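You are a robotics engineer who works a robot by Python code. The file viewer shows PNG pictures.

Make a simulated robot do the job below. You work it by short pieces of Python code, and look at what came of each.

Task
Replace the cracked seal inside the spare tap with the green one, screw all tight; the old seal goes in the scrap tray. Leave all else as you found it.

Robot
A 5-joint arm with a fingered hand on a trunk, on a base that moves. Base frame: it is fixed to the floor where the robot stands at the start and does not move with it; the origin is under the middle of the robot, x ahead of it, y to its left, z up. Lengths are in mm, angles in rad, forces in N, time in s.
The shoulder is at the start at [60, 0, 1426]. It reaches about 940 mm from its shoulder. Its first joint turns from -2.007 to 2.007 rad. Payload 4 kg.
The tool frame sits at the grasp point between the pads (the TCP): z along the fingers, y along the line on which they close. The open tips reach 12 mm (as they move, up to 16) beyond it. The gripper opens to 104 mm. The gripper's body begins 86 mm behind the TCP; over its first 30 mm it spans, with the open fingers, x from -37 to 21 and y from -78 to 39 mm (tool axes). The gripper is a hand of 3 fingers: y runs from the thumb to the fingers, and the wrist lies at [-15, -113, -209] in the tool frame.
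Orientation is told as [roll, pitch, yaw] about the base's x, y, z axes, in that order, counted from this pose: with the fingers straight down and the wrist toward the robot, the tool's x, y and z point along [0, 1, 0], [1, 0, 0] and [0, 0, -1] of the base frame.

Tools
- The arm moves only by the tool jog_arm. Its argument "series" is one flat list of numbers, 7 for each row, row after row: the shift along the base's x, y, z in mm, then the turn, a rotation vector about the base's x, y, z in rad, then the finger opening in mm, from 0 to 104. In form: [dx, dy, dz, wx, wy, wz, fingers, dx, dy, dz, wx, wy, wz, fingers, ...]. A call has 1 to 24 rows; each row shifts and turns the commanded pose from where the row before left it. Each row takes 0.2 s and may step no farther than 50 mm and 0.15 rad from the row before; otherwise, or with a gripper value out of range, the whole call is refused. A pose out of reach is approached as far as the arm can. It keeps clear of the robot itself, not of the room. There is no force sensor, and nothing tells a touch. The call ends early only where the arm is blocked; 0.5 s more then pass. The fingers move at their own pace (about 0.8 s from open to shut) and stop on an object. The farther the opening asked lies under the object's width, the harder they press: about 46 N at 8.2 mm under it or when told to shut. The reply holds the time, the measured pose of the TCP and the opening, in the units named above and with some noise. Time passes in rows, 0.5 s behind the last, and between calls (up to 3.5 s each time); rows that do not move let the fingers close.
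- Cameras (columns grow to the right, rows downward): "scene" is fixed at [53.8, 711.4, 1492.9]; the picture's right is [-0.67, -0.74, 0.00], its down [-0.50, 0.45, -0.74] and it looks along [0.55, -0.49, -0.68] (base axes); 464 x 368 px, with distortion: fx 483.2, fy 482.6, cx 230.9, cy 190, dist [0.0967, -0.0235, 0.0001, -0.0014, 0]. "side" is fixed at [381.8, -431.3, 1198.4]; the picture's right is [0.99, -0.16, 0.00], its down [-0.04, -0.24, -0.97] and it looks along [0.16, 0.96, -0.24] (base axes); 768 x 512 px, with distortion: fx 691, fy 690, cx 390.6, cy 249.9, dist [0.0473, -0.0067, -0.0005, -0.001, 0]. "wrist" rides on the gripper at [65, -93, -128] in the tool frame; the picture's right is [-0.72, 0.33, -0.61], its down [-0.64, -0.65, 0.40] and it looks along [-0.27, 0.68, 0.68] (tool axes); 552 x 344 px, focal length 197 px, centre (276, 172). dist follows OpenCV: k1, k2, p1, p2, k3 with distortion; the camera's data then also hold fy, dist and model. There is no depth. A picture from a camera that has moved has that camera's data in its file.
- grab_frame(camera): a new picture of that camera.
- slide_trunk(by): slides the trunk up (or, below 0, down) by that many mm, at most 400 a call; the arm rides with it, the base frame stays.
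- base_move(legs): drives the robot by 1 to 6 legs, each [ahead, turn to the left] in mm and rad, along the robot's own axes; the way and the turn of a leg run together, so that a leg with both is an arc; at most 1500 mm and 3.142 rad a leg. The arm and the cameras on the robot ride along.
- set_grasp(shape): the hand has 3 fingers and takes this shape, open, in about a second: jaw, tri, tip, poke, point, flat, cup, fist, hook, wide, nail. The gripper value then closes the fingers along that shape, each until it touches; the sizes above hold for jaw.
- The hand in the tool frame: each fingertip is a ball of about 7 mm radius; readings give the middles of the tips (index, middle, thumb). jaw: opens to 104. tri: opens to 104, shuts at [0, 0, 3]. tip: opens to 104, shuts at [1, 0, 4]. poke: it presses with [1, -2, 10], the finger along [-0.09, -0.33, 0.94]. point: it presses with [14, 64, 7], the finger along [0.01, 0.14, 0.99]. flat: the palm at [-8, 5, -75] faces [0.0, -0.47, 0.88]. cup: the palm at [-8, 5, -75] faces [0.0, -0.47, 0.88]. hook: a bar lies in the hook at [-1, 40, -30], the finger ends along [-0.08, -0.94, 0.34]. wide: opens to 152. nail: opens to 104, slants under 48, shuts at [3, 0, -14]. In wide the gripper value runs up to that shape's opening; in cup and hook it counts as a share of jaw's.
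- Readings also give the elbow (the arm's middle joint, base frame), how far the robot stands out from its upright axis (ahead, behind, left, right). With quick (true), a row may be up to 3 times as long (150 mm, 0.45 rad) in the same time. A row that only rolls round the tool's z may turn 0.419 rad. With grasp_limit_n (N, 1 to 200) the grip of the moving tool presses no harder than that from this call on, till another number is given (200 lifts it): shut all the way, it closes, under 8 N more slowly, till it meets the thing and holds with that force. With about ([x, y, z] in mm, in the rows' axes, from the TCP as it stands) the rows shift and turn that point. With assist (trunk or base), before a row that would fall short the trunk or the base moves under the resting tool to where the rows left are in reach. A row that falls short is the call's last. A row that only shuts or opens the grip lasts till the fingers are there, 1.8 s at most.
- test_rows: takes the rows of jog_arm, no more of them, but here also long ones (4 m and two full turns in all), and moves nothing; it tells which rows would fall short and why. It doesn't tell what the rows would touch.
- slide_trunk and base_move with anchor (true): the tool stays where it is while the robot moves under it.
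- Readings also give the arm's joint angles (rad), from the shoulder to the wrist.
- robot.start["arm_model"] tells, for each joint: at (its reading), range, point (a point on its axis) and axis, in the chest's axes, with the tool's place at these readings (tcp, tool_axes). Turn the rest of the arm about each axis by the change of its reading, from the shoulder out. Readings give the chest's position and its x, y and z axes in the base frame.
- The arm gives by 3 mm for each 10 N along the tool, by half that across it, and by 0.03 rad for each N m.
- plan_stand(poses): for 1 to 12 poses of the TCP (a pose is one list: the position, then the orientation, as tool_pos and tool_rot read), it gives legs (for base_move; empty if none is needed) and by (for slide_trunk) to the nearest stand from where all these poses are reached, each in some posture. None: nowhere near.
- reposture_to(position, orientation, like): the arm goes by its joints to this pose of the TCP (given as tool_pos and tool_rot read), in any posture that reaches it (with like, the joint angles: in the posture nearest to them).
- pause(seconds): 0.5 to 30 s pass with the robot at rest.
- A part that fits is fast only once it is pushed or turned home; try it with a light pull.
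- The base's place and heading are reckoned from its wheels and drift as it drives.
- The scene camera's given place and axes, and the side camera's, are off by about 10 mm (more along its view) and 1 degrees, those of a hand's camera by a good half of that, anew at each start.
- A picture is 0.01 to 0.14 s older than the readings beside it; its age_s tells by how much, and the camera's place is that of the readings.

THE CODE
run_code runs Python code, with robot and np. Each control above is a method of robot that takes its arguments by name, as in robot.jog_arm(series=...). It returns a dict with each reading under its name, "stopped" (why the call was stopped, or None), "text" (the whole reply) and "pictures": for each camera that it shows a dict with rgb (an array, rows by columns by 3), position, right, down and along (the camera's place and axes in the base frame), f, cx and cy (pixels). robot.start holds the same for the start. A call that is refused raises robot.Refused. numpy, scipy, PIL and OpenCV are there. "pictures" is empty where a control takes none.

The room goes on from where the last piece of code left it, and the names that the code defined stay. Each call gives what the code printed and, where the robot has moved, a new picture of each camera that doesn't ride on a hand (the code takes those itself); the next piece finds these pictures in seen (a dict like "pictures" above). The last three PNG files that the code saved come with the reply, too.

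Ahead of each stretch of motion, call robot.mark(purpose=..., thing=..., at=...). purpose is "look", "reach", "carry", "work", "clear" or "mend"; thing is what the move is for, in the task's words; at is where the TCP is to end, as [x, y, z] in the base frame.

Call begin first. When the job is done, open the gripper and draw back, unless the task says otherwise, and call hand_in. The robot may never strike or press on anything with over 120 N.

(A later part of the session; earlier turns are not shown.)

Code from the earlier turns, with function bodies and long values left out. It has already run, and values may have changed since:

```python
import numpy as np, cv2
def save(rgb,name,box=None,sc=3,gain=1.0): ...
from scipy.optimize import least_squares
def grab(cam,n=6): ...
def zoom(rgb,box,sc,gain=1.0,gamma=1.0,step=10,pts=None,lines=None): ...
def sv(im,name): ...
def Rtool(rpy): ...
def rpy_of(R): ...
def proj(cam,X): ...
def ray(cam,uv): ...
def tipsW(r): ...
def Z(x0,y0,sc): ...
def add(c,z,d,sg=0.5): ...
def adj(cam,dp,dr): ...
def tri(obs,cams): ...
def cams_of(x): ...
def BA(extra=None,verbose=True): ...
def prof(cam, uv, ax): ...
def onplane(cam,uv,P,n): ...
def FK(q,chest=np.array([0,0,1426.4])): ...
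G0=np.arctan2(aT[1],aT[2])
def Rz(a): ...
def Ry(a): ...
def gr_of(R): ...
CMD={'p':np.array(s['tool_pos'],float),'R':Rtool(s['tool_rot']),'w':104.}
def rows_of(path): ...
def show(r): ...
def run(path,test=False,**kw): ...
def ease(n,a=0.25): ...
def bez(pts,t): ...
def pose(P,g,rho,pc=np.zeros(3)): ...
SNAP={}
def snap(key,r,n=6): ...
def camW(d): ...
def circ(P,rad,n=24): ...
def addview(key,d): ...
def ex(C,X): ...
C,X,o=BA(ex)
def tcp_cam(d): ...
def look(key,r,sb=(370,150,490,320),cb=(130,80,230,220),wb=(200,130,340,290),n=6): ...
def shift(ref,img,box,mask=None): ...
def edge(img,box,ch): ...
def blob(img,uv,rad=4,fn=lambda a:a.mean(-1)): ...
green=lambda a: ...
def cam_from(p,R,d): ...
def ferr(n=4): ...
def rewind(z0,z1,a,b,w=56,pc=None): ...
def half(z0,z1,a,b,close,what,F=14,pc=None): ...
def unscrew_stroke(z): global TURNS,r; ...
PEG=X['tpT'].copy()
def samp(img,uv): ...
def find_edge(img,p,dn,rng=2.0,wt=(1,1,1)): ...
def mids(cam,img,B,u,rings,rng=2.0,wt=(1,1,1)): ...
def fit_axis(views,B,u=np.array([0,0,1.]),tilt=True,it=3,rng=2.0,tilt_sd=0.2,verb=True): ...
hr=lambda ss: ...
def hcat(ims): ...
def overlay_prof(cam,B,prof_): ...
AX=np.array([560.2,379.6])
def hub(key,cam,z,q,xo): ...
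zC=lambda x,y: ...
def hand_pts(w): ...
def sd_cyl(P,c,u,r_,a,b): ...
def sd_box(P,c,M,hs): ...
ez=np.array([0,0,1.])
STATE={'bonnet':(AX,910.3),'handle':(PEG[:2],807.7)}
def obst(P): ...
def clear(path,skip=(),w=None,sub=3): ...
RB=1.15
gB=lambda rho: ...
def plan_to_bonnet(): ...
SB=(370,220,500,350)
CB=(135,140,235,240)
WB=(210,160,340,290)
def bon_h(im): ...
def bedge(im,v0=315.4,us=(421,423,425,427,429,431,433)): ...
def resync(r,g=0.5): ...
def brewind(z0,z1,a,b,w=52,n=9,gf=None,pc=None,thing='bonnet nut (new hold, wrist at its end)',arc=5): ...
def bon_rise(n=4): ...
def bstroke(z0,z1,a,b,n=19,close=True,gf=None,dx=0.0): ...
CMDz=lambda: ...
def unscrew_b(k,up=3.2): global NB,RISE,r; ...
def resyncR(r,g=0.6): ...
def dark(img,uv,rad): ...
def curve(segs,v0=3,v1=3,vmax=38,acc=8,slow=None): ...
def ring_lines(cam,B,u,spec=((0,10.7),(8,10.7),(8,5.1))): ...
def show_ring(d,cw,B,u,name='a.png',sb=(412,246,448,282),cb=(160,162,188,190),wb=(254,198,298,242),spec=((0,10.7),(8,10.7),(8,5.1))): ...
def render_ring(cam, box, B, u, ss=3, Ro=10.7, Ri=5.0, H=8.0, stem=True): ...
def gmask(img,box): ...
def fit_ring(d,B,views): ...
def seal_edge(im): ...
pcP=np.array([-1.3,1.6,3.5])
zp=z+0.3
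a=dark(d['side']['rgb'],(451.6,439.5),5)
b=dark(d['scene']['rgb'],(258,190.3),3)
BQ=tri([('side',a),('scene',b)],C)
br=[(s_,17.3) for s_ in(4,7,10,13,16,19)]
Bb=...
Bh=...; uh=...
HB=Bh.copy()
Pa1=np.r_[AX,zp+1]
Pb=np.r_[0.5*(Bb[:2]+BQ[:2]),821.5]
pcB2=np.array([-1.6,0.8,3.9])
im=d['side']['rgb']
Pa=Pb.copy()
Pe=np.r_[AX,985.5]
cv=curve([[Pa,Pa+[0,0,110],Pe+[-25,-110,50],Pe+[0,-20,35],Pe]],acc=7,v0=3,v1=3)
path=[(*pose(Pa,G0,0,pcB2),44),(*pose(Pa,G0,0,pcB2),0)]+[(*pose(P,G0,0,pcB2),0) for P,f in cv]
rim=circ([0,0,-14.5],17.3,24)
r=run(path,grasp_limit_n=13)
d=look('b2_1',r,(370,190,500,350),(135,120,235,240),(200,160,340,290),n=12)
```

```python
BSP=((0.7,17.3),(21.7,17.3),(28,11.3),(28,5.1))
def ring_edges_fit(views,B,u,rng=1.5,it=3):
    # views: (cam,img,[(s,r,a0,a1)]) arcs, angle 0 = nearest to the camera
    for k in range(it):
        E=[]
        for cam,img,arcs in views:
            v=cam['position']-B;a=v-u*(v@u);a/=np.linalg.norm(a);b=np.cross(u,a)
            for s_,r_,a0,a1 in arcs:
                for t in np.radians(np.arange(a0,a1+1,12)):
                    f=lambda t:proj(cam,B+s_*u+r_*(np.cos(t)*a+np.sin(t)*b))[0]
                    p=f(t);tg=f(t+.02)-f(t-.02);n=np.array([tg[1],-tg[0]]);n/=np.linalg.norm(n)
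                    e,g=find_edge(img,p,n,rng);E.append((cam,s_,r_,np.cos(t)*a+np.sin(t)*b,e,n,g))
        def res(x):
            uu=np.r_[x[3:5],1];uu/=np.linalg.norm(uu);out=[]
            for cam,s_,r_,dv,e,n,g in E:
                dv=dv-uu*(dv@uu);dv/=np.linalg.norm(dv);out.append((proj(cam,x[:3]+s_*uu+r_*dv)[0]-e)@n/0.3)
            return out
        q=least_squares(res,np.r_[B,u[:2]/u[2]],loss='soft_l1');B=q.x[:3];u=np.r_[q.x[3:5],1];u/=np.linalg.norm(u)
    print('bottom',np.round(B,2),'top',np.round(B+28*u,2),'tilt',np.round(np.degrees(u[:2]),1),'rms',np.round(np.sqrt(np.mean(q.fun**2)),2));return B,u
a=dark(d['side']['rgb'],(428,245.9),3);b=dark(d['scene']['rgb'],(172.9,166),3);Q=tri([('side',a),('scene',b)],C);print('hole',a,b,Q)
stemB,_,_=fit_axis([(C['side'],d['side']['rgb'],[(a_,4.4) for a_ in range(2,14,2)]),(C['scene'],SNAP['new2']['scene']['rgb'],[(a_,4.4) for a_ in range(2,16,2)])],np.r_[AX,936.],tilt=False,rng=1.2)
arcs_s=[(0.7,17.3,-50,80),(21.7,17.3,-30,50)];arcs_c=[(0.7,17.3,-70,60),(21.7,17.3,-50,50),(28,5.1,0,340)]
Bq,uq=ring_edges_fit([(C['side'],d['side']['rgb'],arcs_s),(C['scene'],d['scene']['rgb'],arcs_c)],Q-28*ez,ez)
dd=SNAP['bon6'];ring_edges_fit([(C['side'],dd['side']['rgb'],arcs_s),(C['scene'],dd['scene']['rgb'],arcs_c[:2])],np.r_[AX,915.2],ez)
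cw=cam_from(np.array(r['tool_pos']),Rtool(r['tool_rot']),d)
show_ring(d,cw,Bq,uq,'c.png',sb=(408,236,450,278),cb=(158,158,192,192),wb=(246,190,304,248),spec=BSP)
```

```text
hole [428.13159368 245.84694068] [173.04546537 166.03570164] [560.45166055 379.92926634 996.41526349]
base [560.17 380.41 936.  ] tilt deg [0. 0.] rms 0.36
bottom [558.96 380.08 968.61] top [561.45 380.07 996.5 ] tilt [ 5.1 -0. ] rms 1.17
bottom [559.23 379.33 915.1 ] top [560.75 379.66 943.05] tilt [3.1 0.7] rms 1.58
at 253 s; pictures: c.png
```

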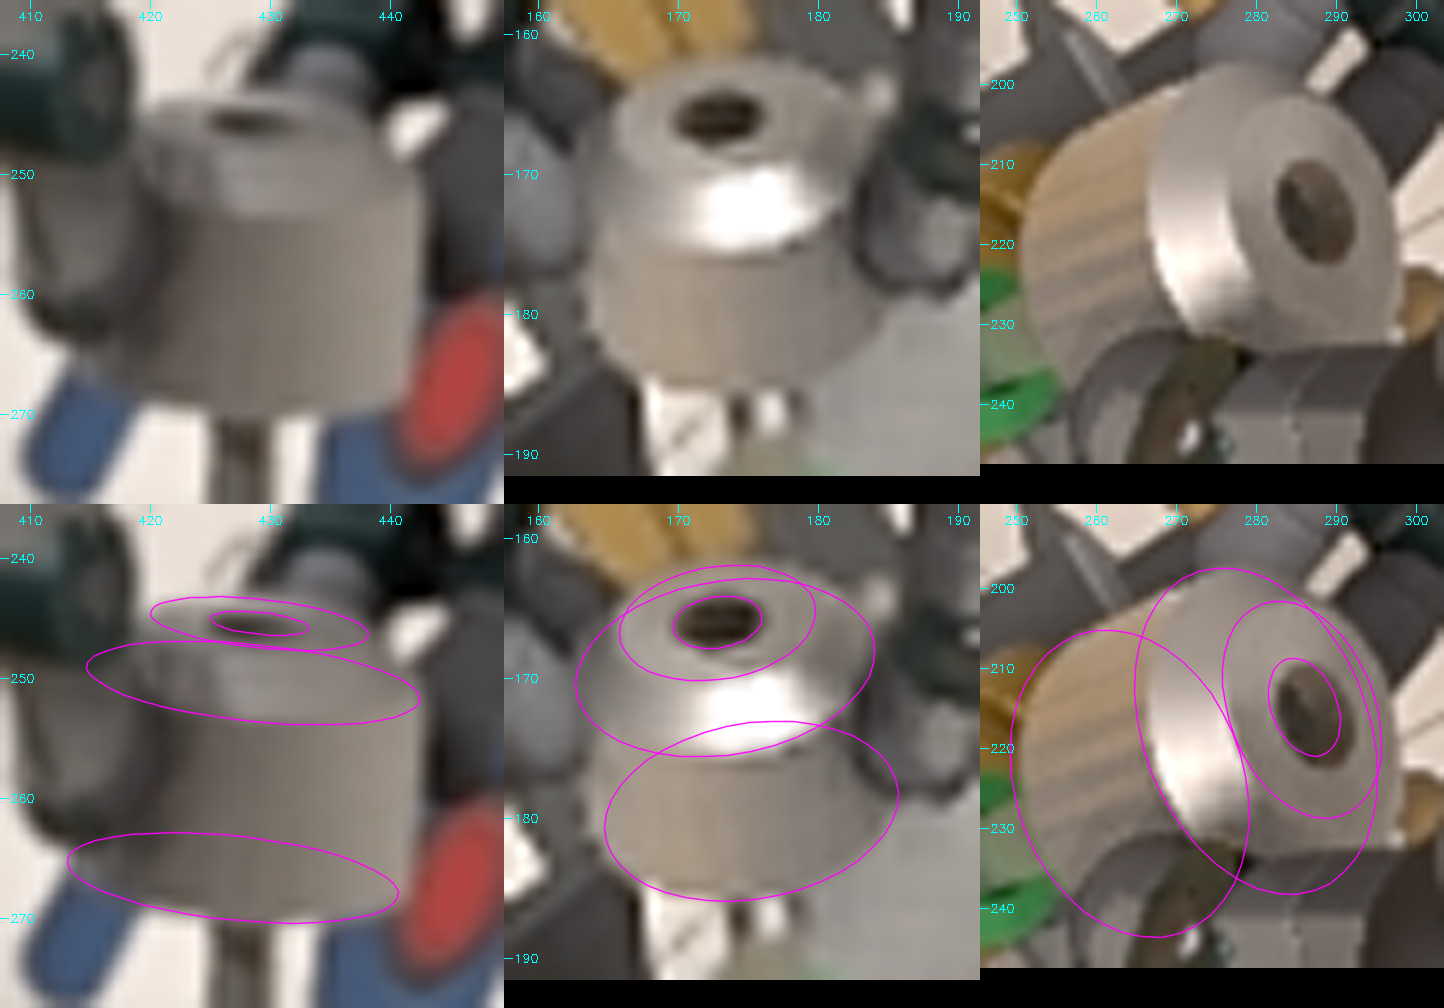

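```python
Bn=np.r_[AX+[0.9,0.2],968.7];pcK=CMD['R'].T@(Bn-CMD['p']);print(pcK)
gK=G0+0.015
path=[(*pose(np.r_[AX,967.5],gK,0,pcK),0)]+[(*pose(np.r_[AX,z_],gK,0,pcK),0) for z_ in(964,958.5,952,946.5,942.5,939.5,937,935.5)]
r=run(path)
d=look('b2_2',r,(370,220,500,350),(135,140,235,240),(230,180,320,260),n=12)
cw=cam_from(np.array(r['tool_pos']),Rtool(r['tool_rot']),d)
show_ring(d,cw,np.r_[AX,935.5],ez,'c.png',sb=(406,262,450,306),cb=(159,174,193,208),wb=(266,196,306,236),spec=BSP)
```

```text
[-1.96692199  1.64579445 20.7       ]
rows 9 max step 6.5 0.015
t 255.5 stop None pos [557.6 381.6 956.6] dpos [0.1 1.6 0.4] drot [ 0.0026 -0.0018  0.0004] w 27.7
   tips [[5.4, 19.3, 3.7], [-10.6, 19.0, 4.2], [0.0, -21.7, 3.2]] q [-0.63, 1.316, 0.0, 1.428, 0.0, -0.265, 0.0] chest [-0.3, 1.0, 1425.1]
tipsW [[570.1, 397.4, 953.3], [579.3, 384.3, 952.7], [540.1, 368.9, 953.0]] cam [  63.9  -92.4 -126.4]
at 256 s; pictures: scene, side, a.png, b.png, c.png
```

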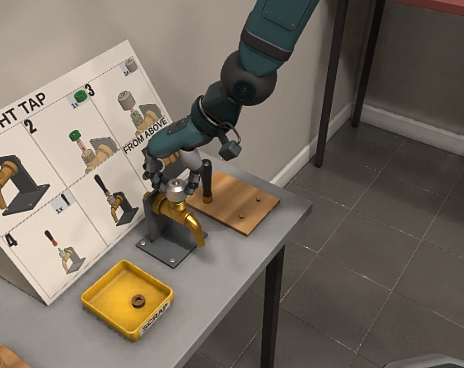

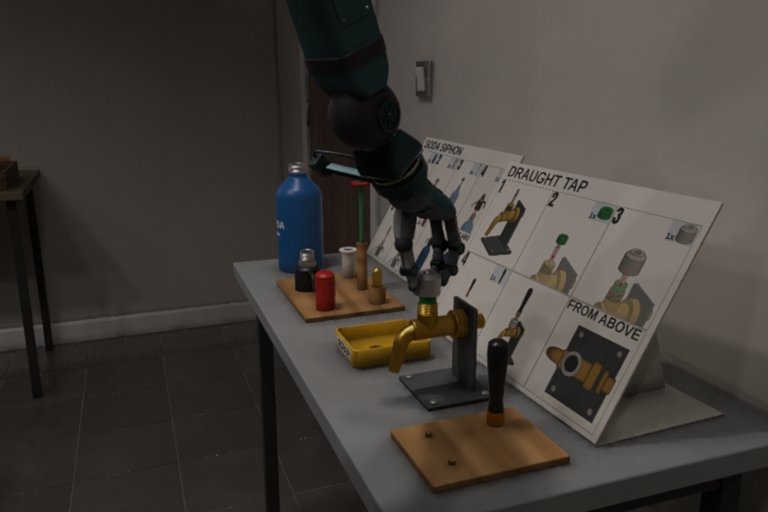

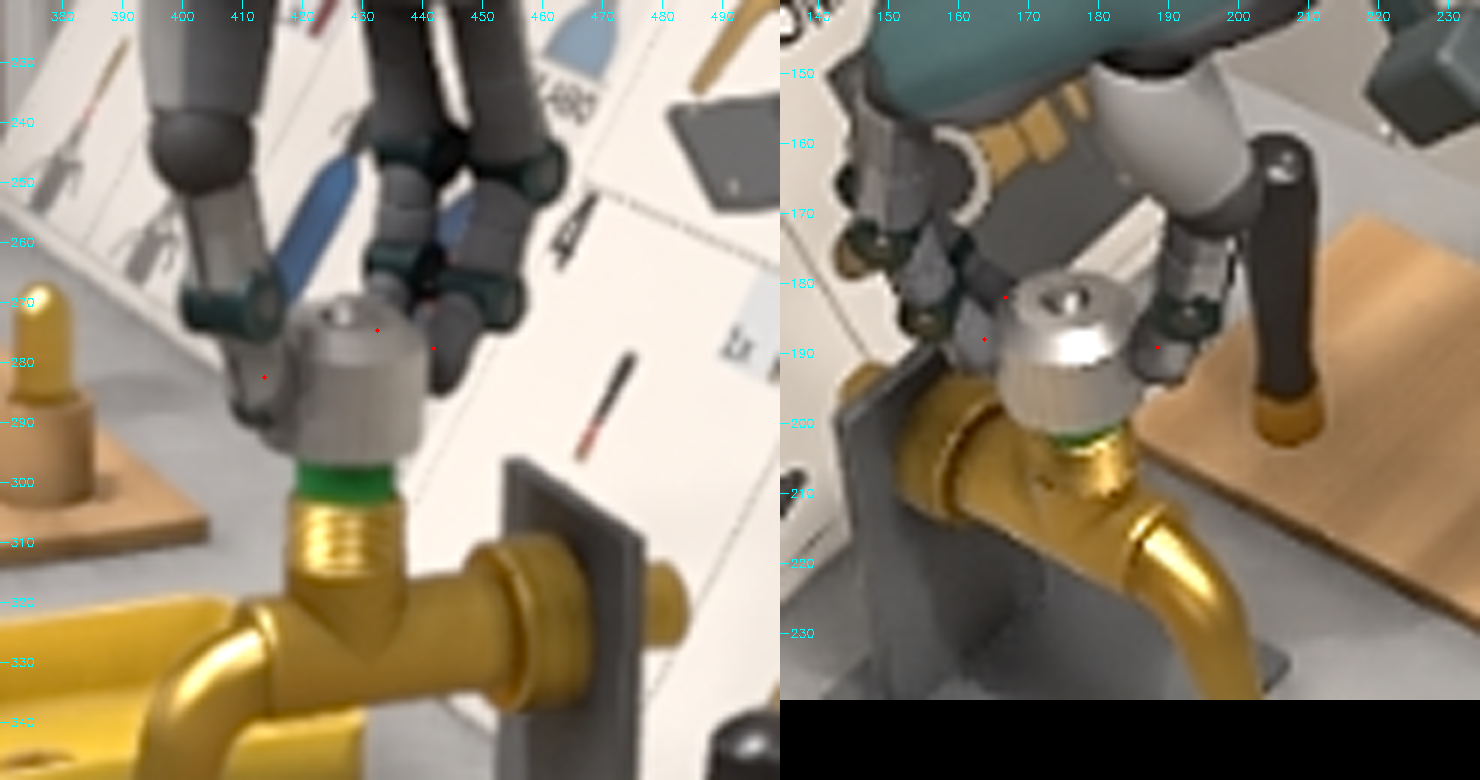

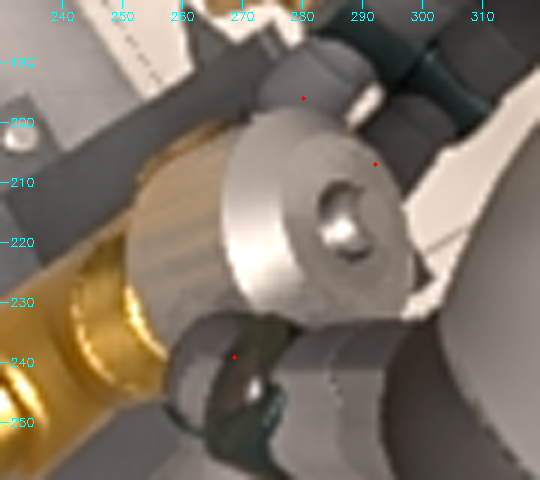

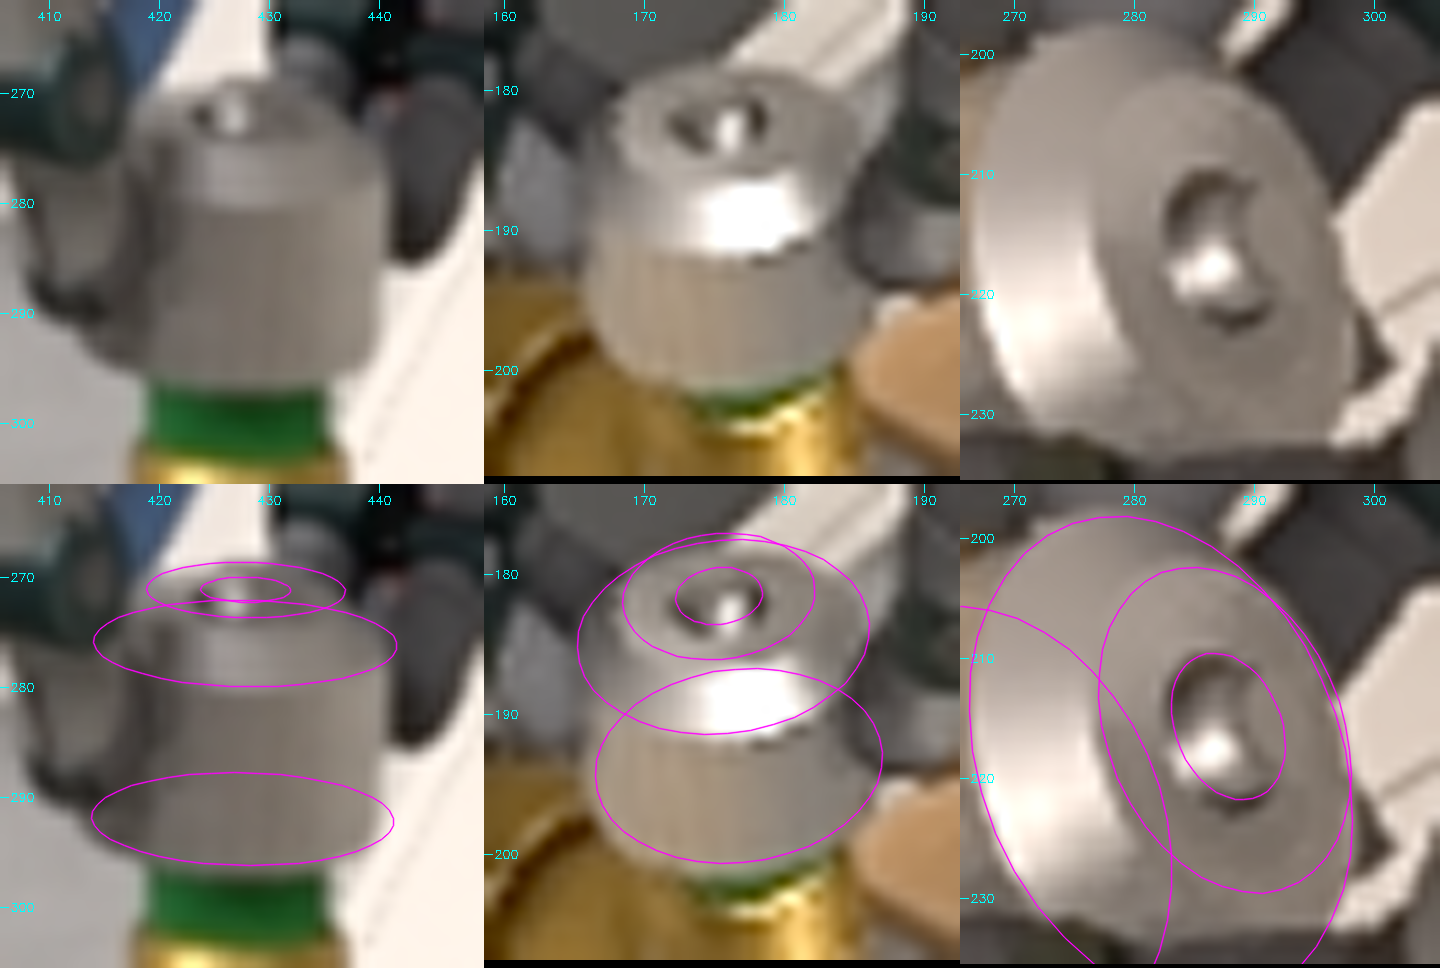

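```python
CMD['p']=CMD['p']+[-0.9,1.1,-0.8]
def lag(r): return r['tool_pos'][2]-CMD['p'][2]
for zs in[(934,932,929.5,927.5,926),(924.5,922.5,920.5)]:
    r=run([(*pose(np.r_[AX,z_],gK,0,pcK),0) for z_ in zs])
    if lag(r)>2.8: print('LAG');break
d=look('b2_3',r,(370,220,500,350),(135,140,235,240),(230,180,320,260),n=10)
cw=cam_from(np.array(r['tool_pos']),Rtool(r['tool_rot']),d)
show_ring(d,cw,np.r_[AX,zs[-1]],ez,'c.png',sb=(406,274,450,318),cb=(159,180,193,214),wb=(266,196,306,236),spec=BSP)
```

```text
rows 5 max step 2.5 0.0
t 257.0 stop None pos [558.5 379.2 948.2] dpos [ 1.  -0.8  1.5] drot [ 0.0001 -0.0036  0.0004] w 28.1
   tips [[5.4, 19.3, 3.7], [-10.6, 19.0, 4.2], [0.4, -23.3, 3.0]] q [-0.627, 1.337, 0.0, 1.412, 0.0, -0.271, -0.002] chest [-0.3, 1.0, 1425.1]
rows 3 max step 2.0 0.0
t 258.1 stop None pos [558.5 379.2 942. ] dpos [ 1.  -0.8  0.8] drot [ 0.0001 -0.0036  0.0004] w 28.1
   tips [[5.4, 19.3, 3.7], [-10.6, 19.0, 4.2], [0.4, -23.3, 3.0]] q [-0.627, 1.354, 0.0, 1.395, 0.0, -0.271, -0.002] chest [-0.5, 0.9, 1425.1]
tipsW [[571.0, 395.0, 938.6], [580.2, 381.8, 938.2], [539.5, 365.8, 938.6]] cam [  64.2  -92.1 -127.9]
at 258 s; pictures: scene, side, a.png, b.png, c.png
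```

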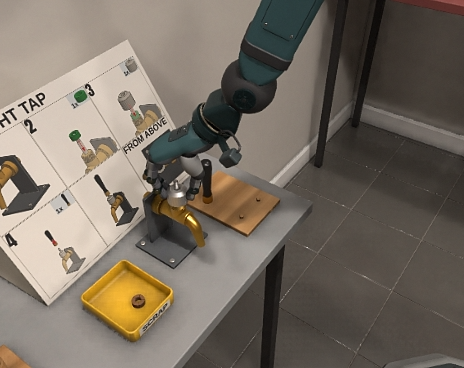

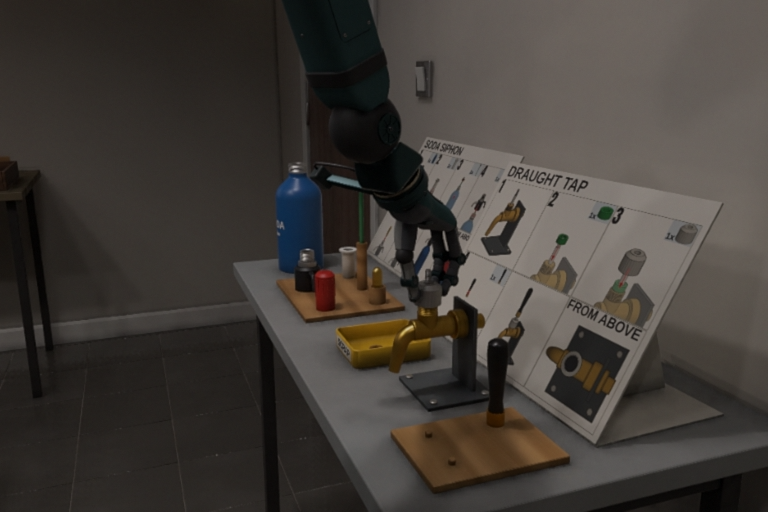

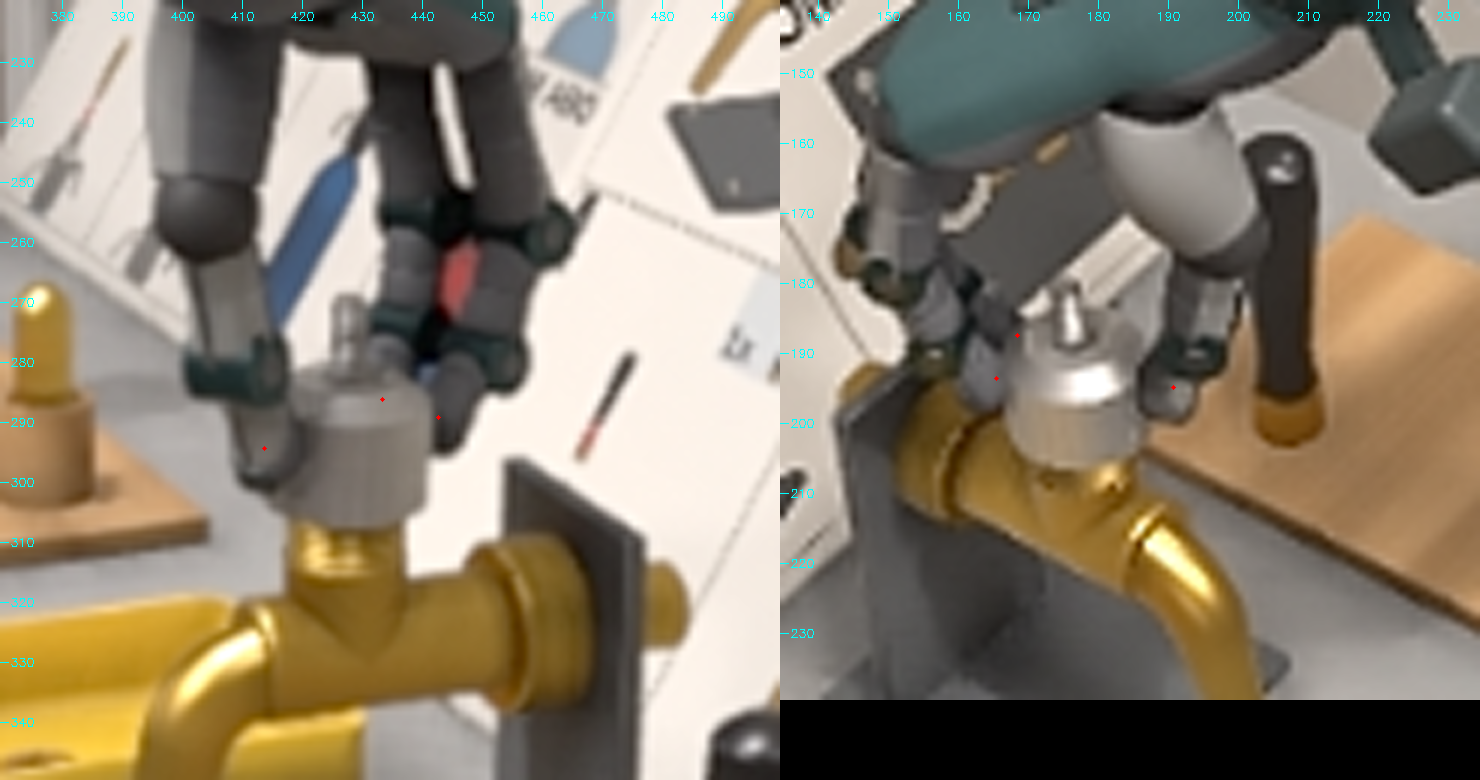

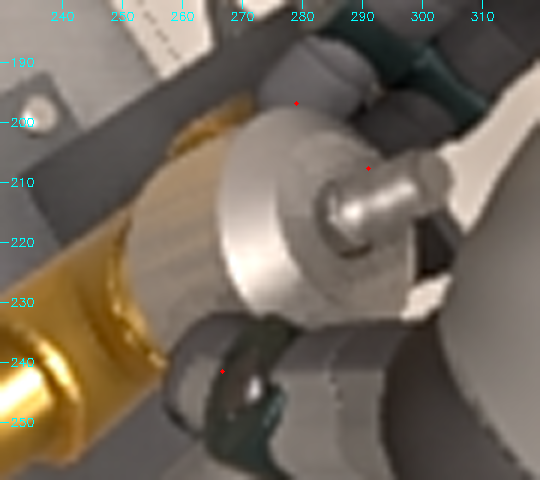

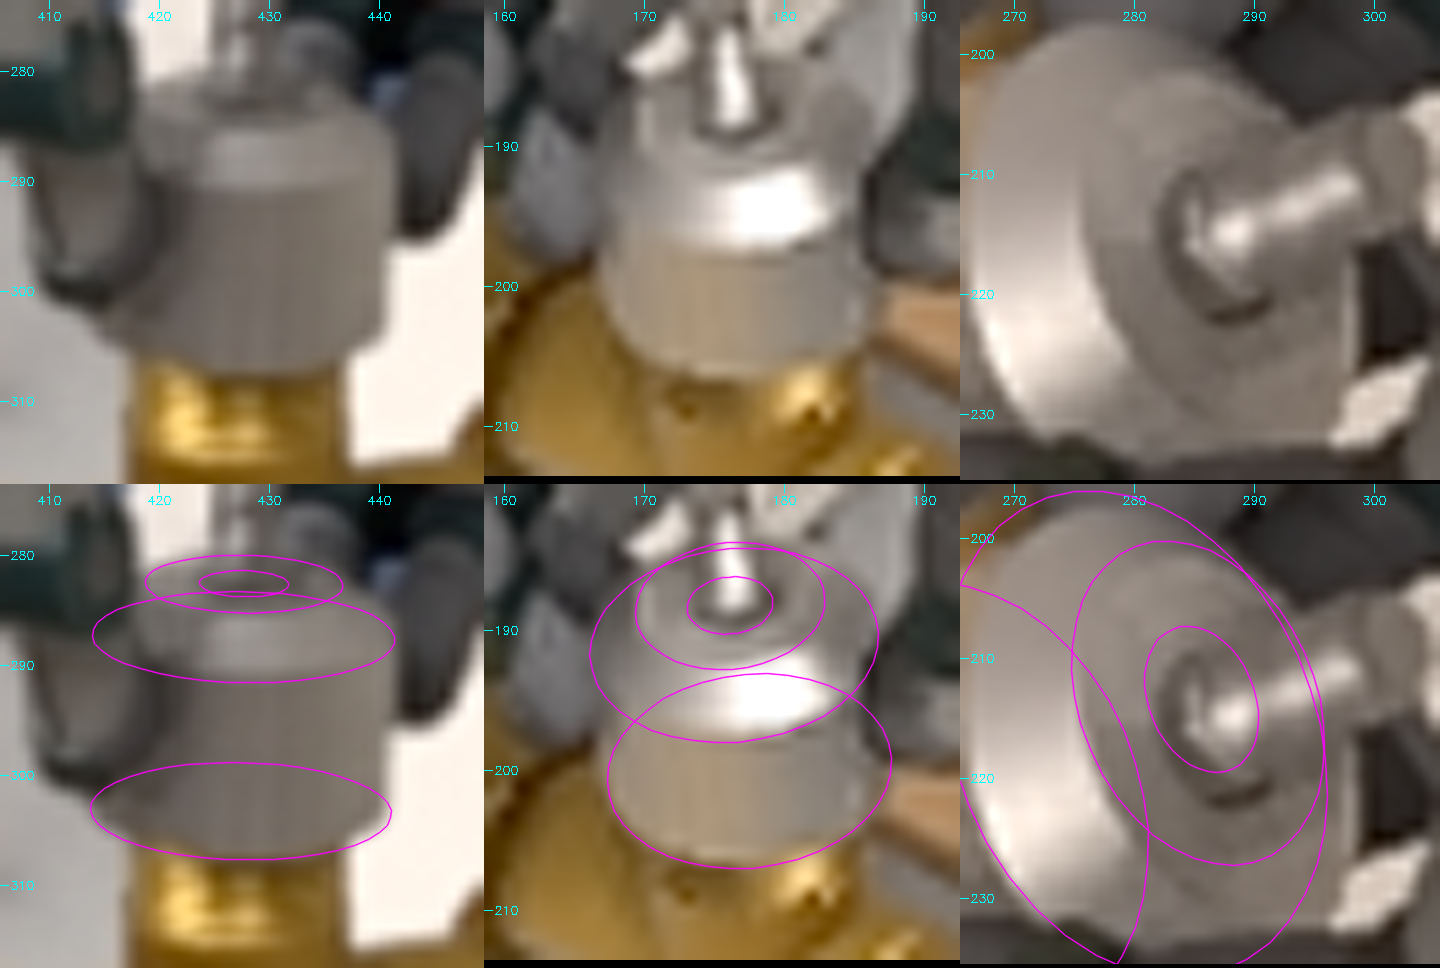

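```python
r=run([(*pose(np.r_[AX,z_],gK,0,pcK),0) for z_ in(918.5,916,914,912.8)])
e=-1.28*bon_rise(6);print('seated',e,np.nanmean(e))
pcK2=np.array([pcK[0],pcK[1],3.9]);Pk=CMD['p']+CMD['R']@pcK2
path=[]
for t in ease(11,0.25):
    rho=RB*t;path.append((*pose(Pk+[0,0,-1.0*t],gK+(gB(RB)-gK)*t,rho,pcK2),0))
robot.mark(purpose='work',thing='bonnet nut (screw on)',at=[float(v) for v in path[-1][0]])
r=run(path)
d=look('b2_4',r,SB,CB,WB)
e=-1.28*bon_rise(6);print('turned',e,np.nanmean(e))
```

```text
rows 4 max step 2.5 0.0
t 259.1 stop None pos [559.6 380.7 936.7] dpos [2.1 0.7 3.2] drot [ 0.0001 -0.0036  0.0004] w 27.6
   tips [[5.9, 19.0, 4.8], [-11.5, 19.7, 3.7], [-0.4, -21.9, 2.9]] q [-0.627, 1.372, 0.0, 1.379, 0.0, -0.272, -0.002] chest [-0.6, 0.7, 1425.2]
seated [5.504 5.504 5.248 4.864 4.48  4.224 3.968] 4.827428571428571
rows 11 max step 0.3 0.132
t 261.7 stop None pos [563.2 376.5 932.7] dpos [ 3.6 -2.5 -0.5] drot [-0.0055 -0.0067  0.0018] w 28.4
   tips [[6.4, 18.3, 4.5], [-10.7, 20.0, 2.8], [-2.7, -24.7, 3.1]] q [-0.579, 1.395, 0.0, 1.419, 0.0, -0.295, 1.136] chest [-1.1, 0.6, 1425.7]
tipsW [[582.1, 379.2, 927.1], [577.2, 364.8, 919.0], [539.2, 382.9, 936.0]] cam [  64.7  -92.5 -127.6]
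turned [4.992 5.248 4.992 4.48  3.968 3.84  3.968] 4.498285714285714
at 262 s; pictures: scene, side, a.png, b.png
```

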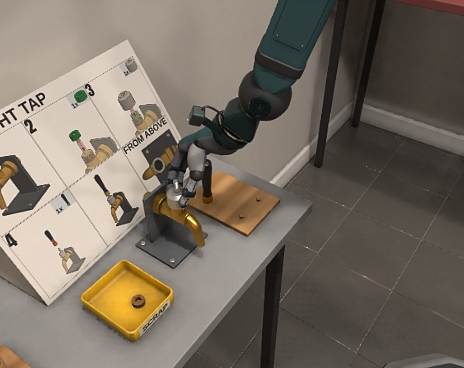

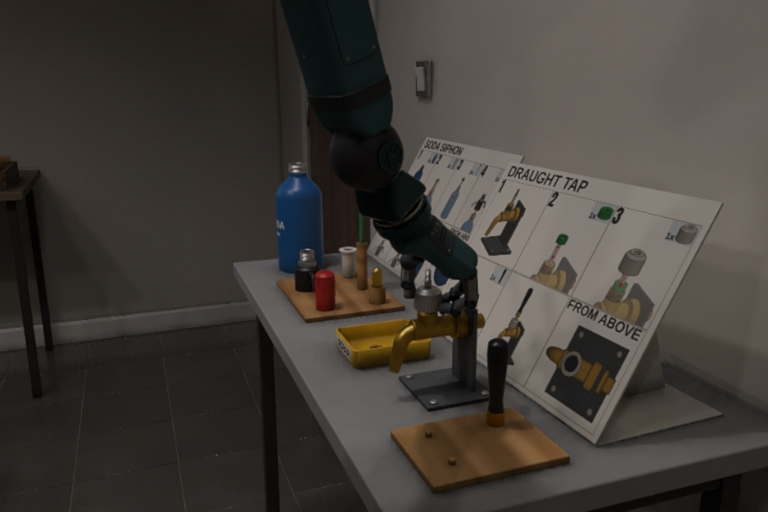

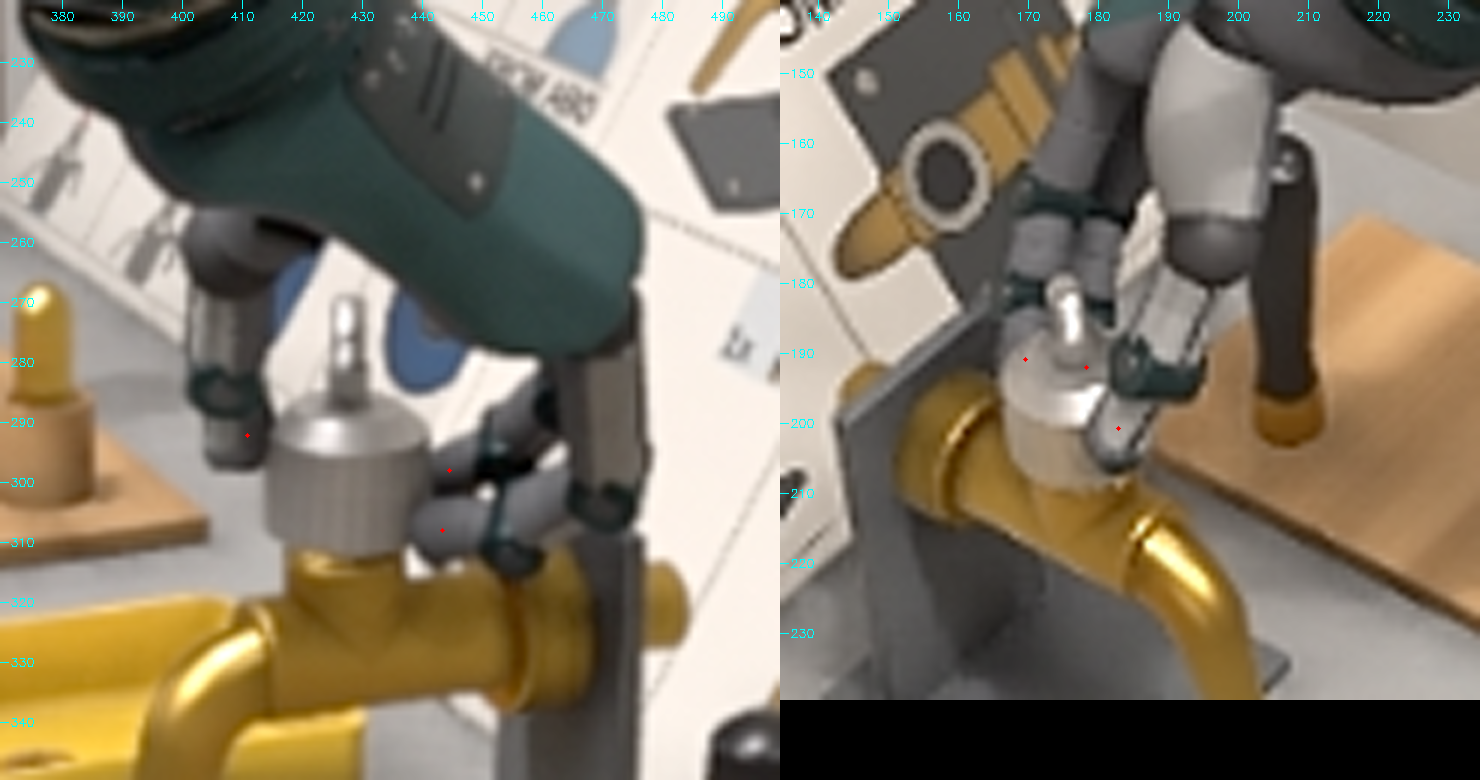

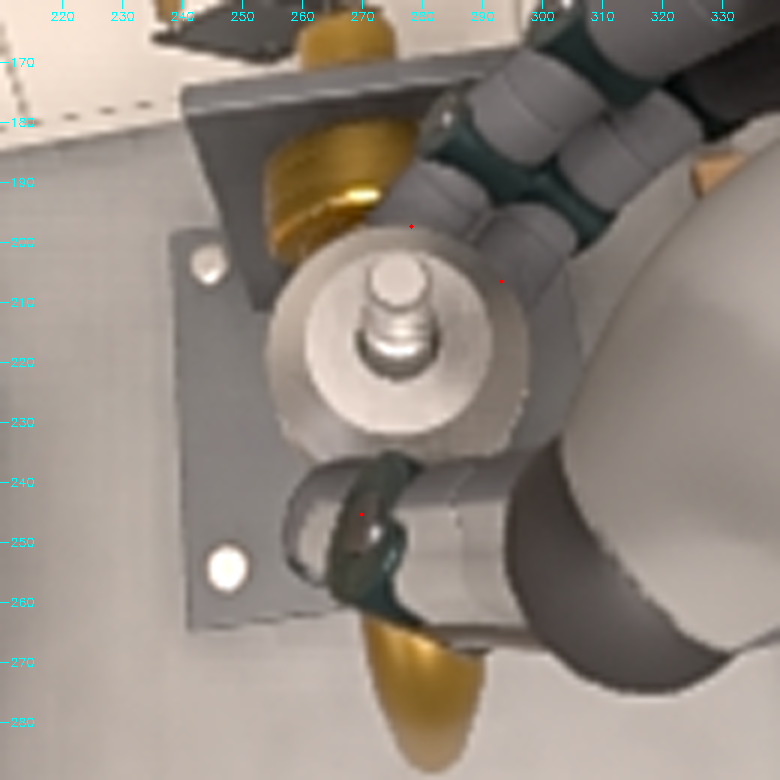

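```python
RISE=4.5;NS=0.5
def screw_b(k,F=12,down=1.2):
    global NS,RISE,r
    for i in range(k):
        z=924.8+RISE
        r=brewind(CMDz(),z,RB,-RB)
        path=bstroke(z,z-down,-RB,RB,19,dx=1.2)
        robot.mark(purpose='work',thing='bonnet nut (screw on)',at=[float(v) for v in path[-1][0]])
        r=run(path,grasp_limit_n=F);assert r['stopped'] is None
        NS+=1;e=bon_rise(6);new=-1.28*np.nanmean(e)
        print('STROKE',NS,'height',round(new,2),e)
        step=RISE-new;RISE=new
        if not(0.12<step<0.8): print('OFF LINE');return False
    return True
ok=screw_b(2)
d=look('b2_5',r,SB,CB,WB)
```

```text
rows 10 max step 2.7 0.334
t 264.2 stop None pos [558.  381.2 932.1] dpos [1.  1.5 0.1] drot [ 0.0019 -0.0071  0.003 ] w 46.7
   tips [[5.3, 30.6, 3.8], [-9.9, 30.5, 4.1], [-0.2, -30.4, 2.6]] q [-0.693, 1.381, 0.0, 1.367, 0.0, -0.236, -1.154] chest [0.1, -0.3, 1426.3]
rows 20 max step 0.9 0.147
t 268.9 stop None pos [562.4 375.7 932.2] dpos [ 2.5 -1.7  0.8] drot [-0.0056 -0.0035  0.0025] w 29.3
   tips [[6.7, 19.6, 3.3], [-10.8, 19.9, 2.2], [-2.6, -23.9, 2.3]] q [-0.579, 1.396, 0.0, 1.419, 0.0, -0.293, 1.14] chest [0.1, 0.2, 1427.1]
STROKE 1.5 height 4.22 [-3.8 -3.9 -3.8 -3.1 -3.  -2.7 -2.8]
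rows 10 max step 2.6 0.334
t 271.4 stop None pos [556.8 378.6 931.5] dpos [-0.2 -1.1 -0.2] drot [-0.0011 -0.0061  0.0037] w 47.5
   tips [[6.2, 29.2, 3.8], [-10.5, 32.1, 3.8], [0.6, -31.1, 2.8]] q [-0.693, 1.382, 0.0, 1.368, 0.0, -0.234, -1.157] chest [1.5, 0.7, 1425.9]
rows 20 max step 0.6 0.147
t 276.2 stop None pos [561.5 373.8 933.3] dpos [ 1.6 -3.6  2.2] drot [-0.0074 -0.003   0.0061] w 30.4
   tips [[5.8, 20.6, 3.1], [-11.6, 20.7, 2.7], [-0.6, -23.8, 2.7]] q [-0.579, 1.395, 0.0, 1.422, 0.0, -0.295, 1.136] chest [1.2, 0.6, 1425.9]
STROKE 2.5 height 3.84 [-3.4 -3.6 -3.2 -2.9 -2.8 -2.6 -2.5]
tipsW [[582.4, 374.6, 927.8], [575.8, 361.2, 918.9], [539.2, 381.2, 937.9]] cam [  64.6  -92.4 -125.9]
at 276 s; pictures: scene, side, a.png, b.png
```

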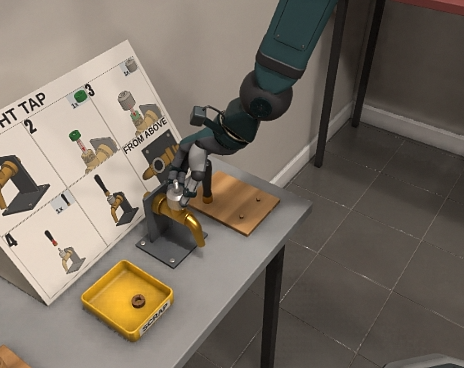

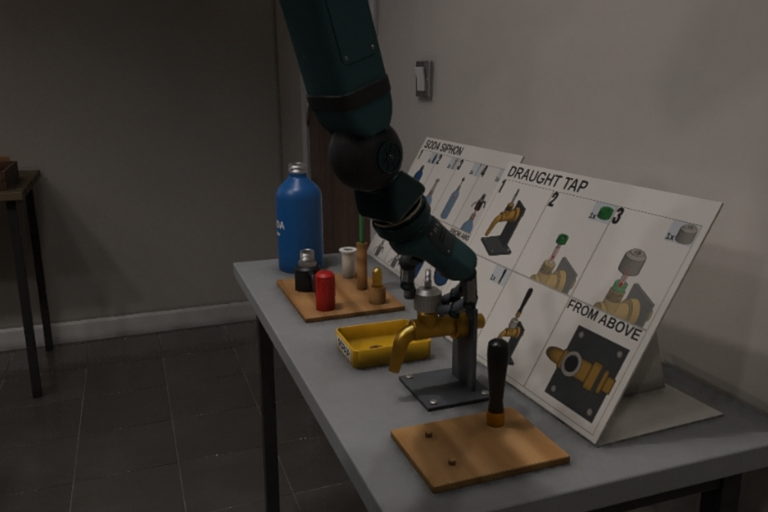

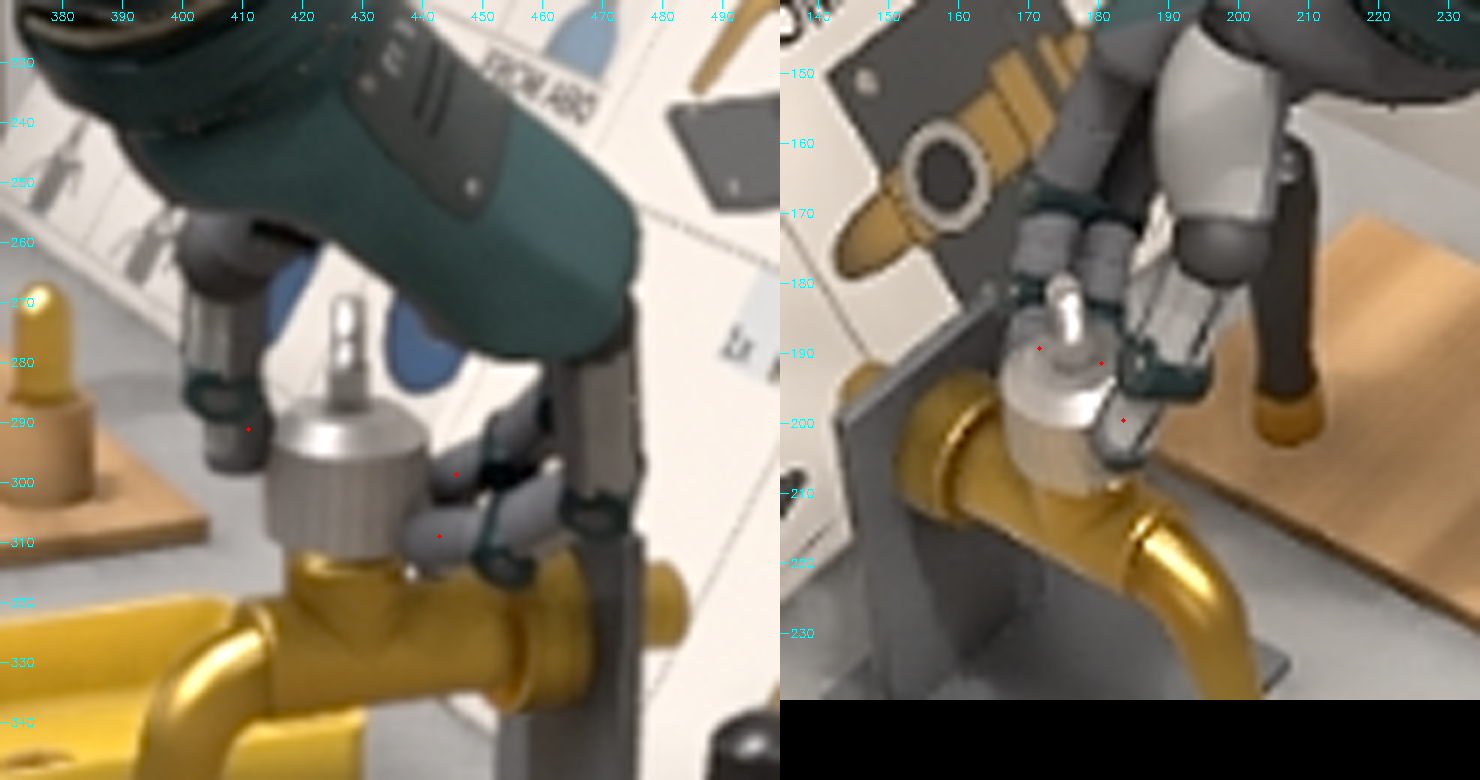

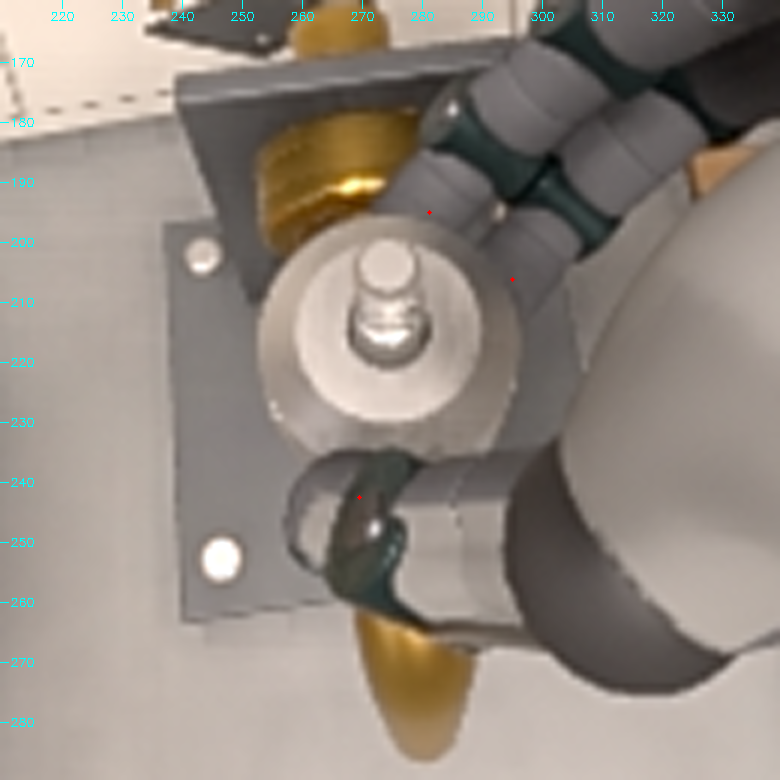

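```python
def screw_b(k,F=12,down=0.8,stop=0.55):
    global NS,RISE,r
    for i in range(k):
        if RISE<stop: return True
        z=924.6+RISE
        r=brewind(CMDz(),z,RB,-RB)
        path=bstroke(z,z-down,-RB,RB,19,dx=1.2)
        robot.mark(purpose='work',thing='bonnet nut (screw on)',at=[float(v) for v in path[-1][0]])
        r=run(path,grasp_limit_n=F);assert r['stopped'] is None
        NS+=1;e=bon_rise(6);new=-1.28*np.nanmean(e)
        print('STROKE',NS,'height',round(new,2),e)
        step=RISE-new;RISE=new
        if not(0.1<step<0.8): print('OFF LINE');return False
    return True
ok=screw_b(9)
d=look('b2_6',r,SB,CB,WB)
```

```text
rows 10 max step 2.6 0.334
t 278.7 stop None pos [558.4 379.8 932.4] dpos [1.4 0.1 1.3] drot [ 0.0019 -0.0071  0.002 ] w 47.0
   tips [[5.9, 31.0, 4.8], [-11.2, 31.8, 3.2], [0.8, -29.8, 3.3]] q [-0.693, 1.384, 0.0, 1.365, 0.0, -0.232, -1.157] chest [1.5, 0.6, 1425.9]
rows 20 max step 0.9 0.147
t 283.5 stop None pos [560.4 374.  931.3] dpos [ 0.5 -3.4  0.4] drot [-0.0067 -0.0042  0.0038] w 30.6
   tips [[5.8, 21.5, 2.3], [-10.7, 20.9, 4.7], [0.1, -24.0, 2.8]] q [-0.579, 1.4, 0.0, 1.421, 0.0, -0.298, 1.138] chest [1.1, 0.9, 1425.9]
STROKE 3.5 height 3.51 [-3.  -3.3 -3.1 -2.6 -2.6 -2.4 -2.2]
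rows 10 max step 2.6 0.334
t 286.0 stop None pos [557.7 380.4 930.3] dpos [ 0.7  0.7 -0.5] drot [ 0.0039 -0.0071  0.004 ] w 46.8
   tips [[6.1, 29.8, 4.1], [-11.3, 31.2, 4.0], [-0.3, -29.8, 2.6]] q [-0.695, 1.388, 0.0, 1.365, 0.0, -0.239, -1.154] chest [1.5, 0.8, 1425.9]
rows 20 max step 0.5 0.147
t 290.7 stop None pos [560.1 375.3 930.7] dpos [ 0.2 -2.1  0.1] drot [-0.0059 -0.0013  0.0018] w 29.4
   tips [[6.6, 20.2, 3.6], [-11.3, 21.0, 3.2], [-0.1, -24.2, 2.8]] q [-0.581, 1.398, 0.0, 1.422, 0.0, -0.295, 1.141] chest [1.0, 0.8, 1425.9]
STROKE 4.5 height 3.13 [-2.8 -2.9 -2.7 -2.4 -2.2 -2.1 -2. ]
rows 10 max step 2.6 0.334
t 293.2 stop None pos [556.5 377.2 930.7] dpos [-0.5 -2.5  0.3] drot [ 0.0009 -0.009   0.0036] w 46.8
   tips [[5.6, 30.0, 4.7], [-11.5, 32.7, 3.4], [0.4, -29.4, 2.8]] q [-0.693, 1.384, 0.0, 1.374, 0.0, -0.243, -1.157] chest [1.5, 0.7, 1425.9]
rows 20 max step 1.3 0.147
t 297.7 stop None pos [562.  375.  930.2] dpos [ 2.1 -2.4 -0. ] drot [-0.004  -0.005   0.0009] w 29.6
   tips [[6.4, 20.2, 3.8], [-10.5, 19.2, 4.6], [-1.2, -24.7, 3.3]] q [-0.581, 1.4, 0.0, 1.419, 0.0, -0.298, 1.14] chest [1.4, 0.6, 1426.0]
STROKE 5.5 height 2.8 [-2.5 -2.5 -2.4 -2.2 -2.  -1.9 -1.8]
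rows 10 max step 2.6 0.334
t 300.1 stop None pos [557.3 380.9 930.4] dpos [0.3 1.2 0.3] drot [ 0.0068 -0.0091 -0.0004] w 46.7
   tips [[6.0, 30.7, 3.9], [-11.4, 31.2, 4.0], [0.1, -30.0, 2.8]] q [-0.695, 1.388, 0.0, 1.367, 0.0, -0.243, -1.15] chest [1.4, 0.6, 1425.9]
rows 20 max step 0.6 0.147
t 304.9 stop None pos [563.  375.3 929.8] dpos [ 3.1 -2.1 -0.1] drot [-0.0034 -0.0031  0.0009] w 29.5
   tips [[6.3, 19.3, 3.0], [-11.5, 19.0, 2.5], [-0.6, -25.3, 1.8]] q [-0.579, 1.401, 0.0, 1.417, 0.0, -0.295, 1.141] chest [1.2, 0.8, 1425.9]
STROKE 6.5 height 2.54 [-2.3 -2.2 -2.3 -2.  -1.9 -1.6 -1.6]
rows 10 max step 2.6 0.334
t 307.4 stop None pos [557.  379.8 928.8] dpos [-0.   0.1 -1. ] drot [ 0.0029 -0.0071  0.001 ] w 46.1
   tips [[6.2, 30.1, 3.9], [-10.8, 29.9, 4.2], [-0.4, -29.7, 3.1]] q [-0.695, 1.388, 0.0, 1.367, 0.0, -0.241, -1.152] chest [1.5, 0.7, 1425.9]
rows 20 max step 0.5 0.147
t 312.2 stop None pos [560.6 374.3 930. ] dpos [ 0.7 -3.1  0.4] drot [-0.0044 -0.0028 -0.0008] w 30.5
   tips [[6.1, 19.9, 2.8], [-10.8, 20.5, 4.3], [-1.5, -23.7, 3.5]] q [-0.581, 1.401, 0.0, 1.419, 0.0, -0.298, 1.143] chest [1.4, 0.6, 1426.0]
STROKE 7.5 height 2.34 [-2.  -1.8 -2.  -1.9 -1.9 -1.6 -1.6]
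rows 10 max step 2.6 0.334
t 314.7 stop None pos [555.8 379.3 929.3] dpos [-1.2 -0.4 -0.3] drot [ 0.0038 -0.009   0.0016] w 46.8
   tips [[6.6, 29.3, 4.4], [-10.3, 30.7, 3.7], [-0.4, -29.6, 3.4]] q [-0.693, 1.388, 0.0, 1.37, 0.0, -0.244, -1.152] chest [1.5, 0.6, 1425.9]
rows 20 max step 0.7 0.147
t 319.8 stop None pos [560.3 373.9 930.5] dpos [ 0.4 -3.5  1.1] drot [-0.0077 -0.0008  0.0044] w 31.2
   tips [[5.7, 19.5, 3.4], [-10.8, 21.3, 2.8], [-1.5, -25.2, 2.6]] q [-0.581, 1.398, 0.0, 1.419, 0.0, -0.293, 1.138] chest [1.2, 0.7, 1425.9]
STROKE 8.5 height 1.88 [-1.3 -1.5 -1.8 -1.5 -1.6 -1.4 -1.2]
rows 10 max step 2.6 0.334
t 322.2 stop None pos [556.9 379.5 930.1] dpos [-0.1 -0.2  1. ] drot [ 0.0009 -0.0052  0.0044] w 47.2
   tips [[6.3, 30.3, 4.7], [-10.3, 30.9, 4.0], [-0.2, -29.5, 3.2]] q [-0.695, 1.388, 0.0, 1.361, 0.0, -0.232, -1.155] chest [1.5, 0.7, 1425.9]
rows 20 max step 0.5 0.147
t 327.0 stop None pos [560.7 375.2 931.2] dpos [ 0.8 -2.2  2.2] drot [-0.0053 -0.0025  0.0015] w 29.3
   tips [[6.1, 19.6, 3.2], [-11.4, 19.3, 4.2], [-2.0, -25.3, 2.7]] q [-0.579, 1.401, 0.0, 1.417, 0.0, -0.295, 1.138] chest [1.3, 0.5, 1425.9]
STROKE 9.5 height 1.28 [-0.7 -1.2 -1.4 -0.9 -1.  -0.9 -0.9]
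rows 10 max step 2.6 0.334
t 329.5 stop None pos [558.2 379.7 930.8] dpos [ 1.2 -0.   2.3] drot [ 0.0019 -0.0071  0.003 ] w 47.1
   tips [[5.5, 29.6, 3.7], [-10.9, 31.1, 4.0], [-0.2, -31.5, 3.1]] q [-0.693, 1.391, 0.0, 1.36, 0.0, -0.236, -1.157] chest [1.5, 0.8, 1425.9]
rows 20 max step 1.3 0.147
t 333.9 stop None pos [561.1 375.3 927.9] dpos [ 1.2 -2.1 -0.5] drot [-0.0072  0.0011  0.0024] w 28.9
   tips [[6.5, 20.8, 3.7], [-10.5, 19.9, 3.5], [-1.9, -24.9, 3.2]] q [-0.581, 1.405, 0.0, 1.412, 0.0, -0.291, 1.14] chest [1.0, 0.5, 1425.9]
STROKE 10.5 height 1.02 [-0.6 -1.1 -0.9 -0.9 -0.8 -0.7 -0.6]
rows 10 max step 2.6 0.334
t 336.3 stop None pos [555.8 379.1 927.9] dpos [-1.2 -0.6 -0.4] drot [ 0.0019 -0.0071  0.004 ] w 47.0
   tips [[5.7, 30.2, 3.6], [-10.3, 31.7, 3.2], [0.3, -30.2, 3.1]] q [-0.695, 1.391, 0.0, 1.365, 0.0, -0.241, -1.155] chest [1.4, 0.7, 1425.9]
rows 20 max step 0.7 0.147
t 341.1 stop None pos [562.6 374.3 928.1] dpos [ 2.7 -3.1 -0. ] drot [-0.0083 -0.0027  0.0044] w 29.8
   tips [[5.0, 19.5, 3.1], [-11.3, 20.4, 3.0], [0.1, -25.3, 2.9]] q [-0.579, 1.407, 0.0, 1.41, 0.0, -0.293, 1.136] chest [1.0, 0.5, 1425.9]
STROKE 11.5 height 0.71 [-0.3 -0.4 -0.6 -0.7 -0.7 -0.7 -0.5]
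tipsW [[582.2, 374.8, 922.5], [576.7, 362.1, 913.7], [539.2, 382.8, 933.3]] cam [  62.9  -92.3 -127.5]
at 341 s; pictures: scene, side, a.png, b.png
```

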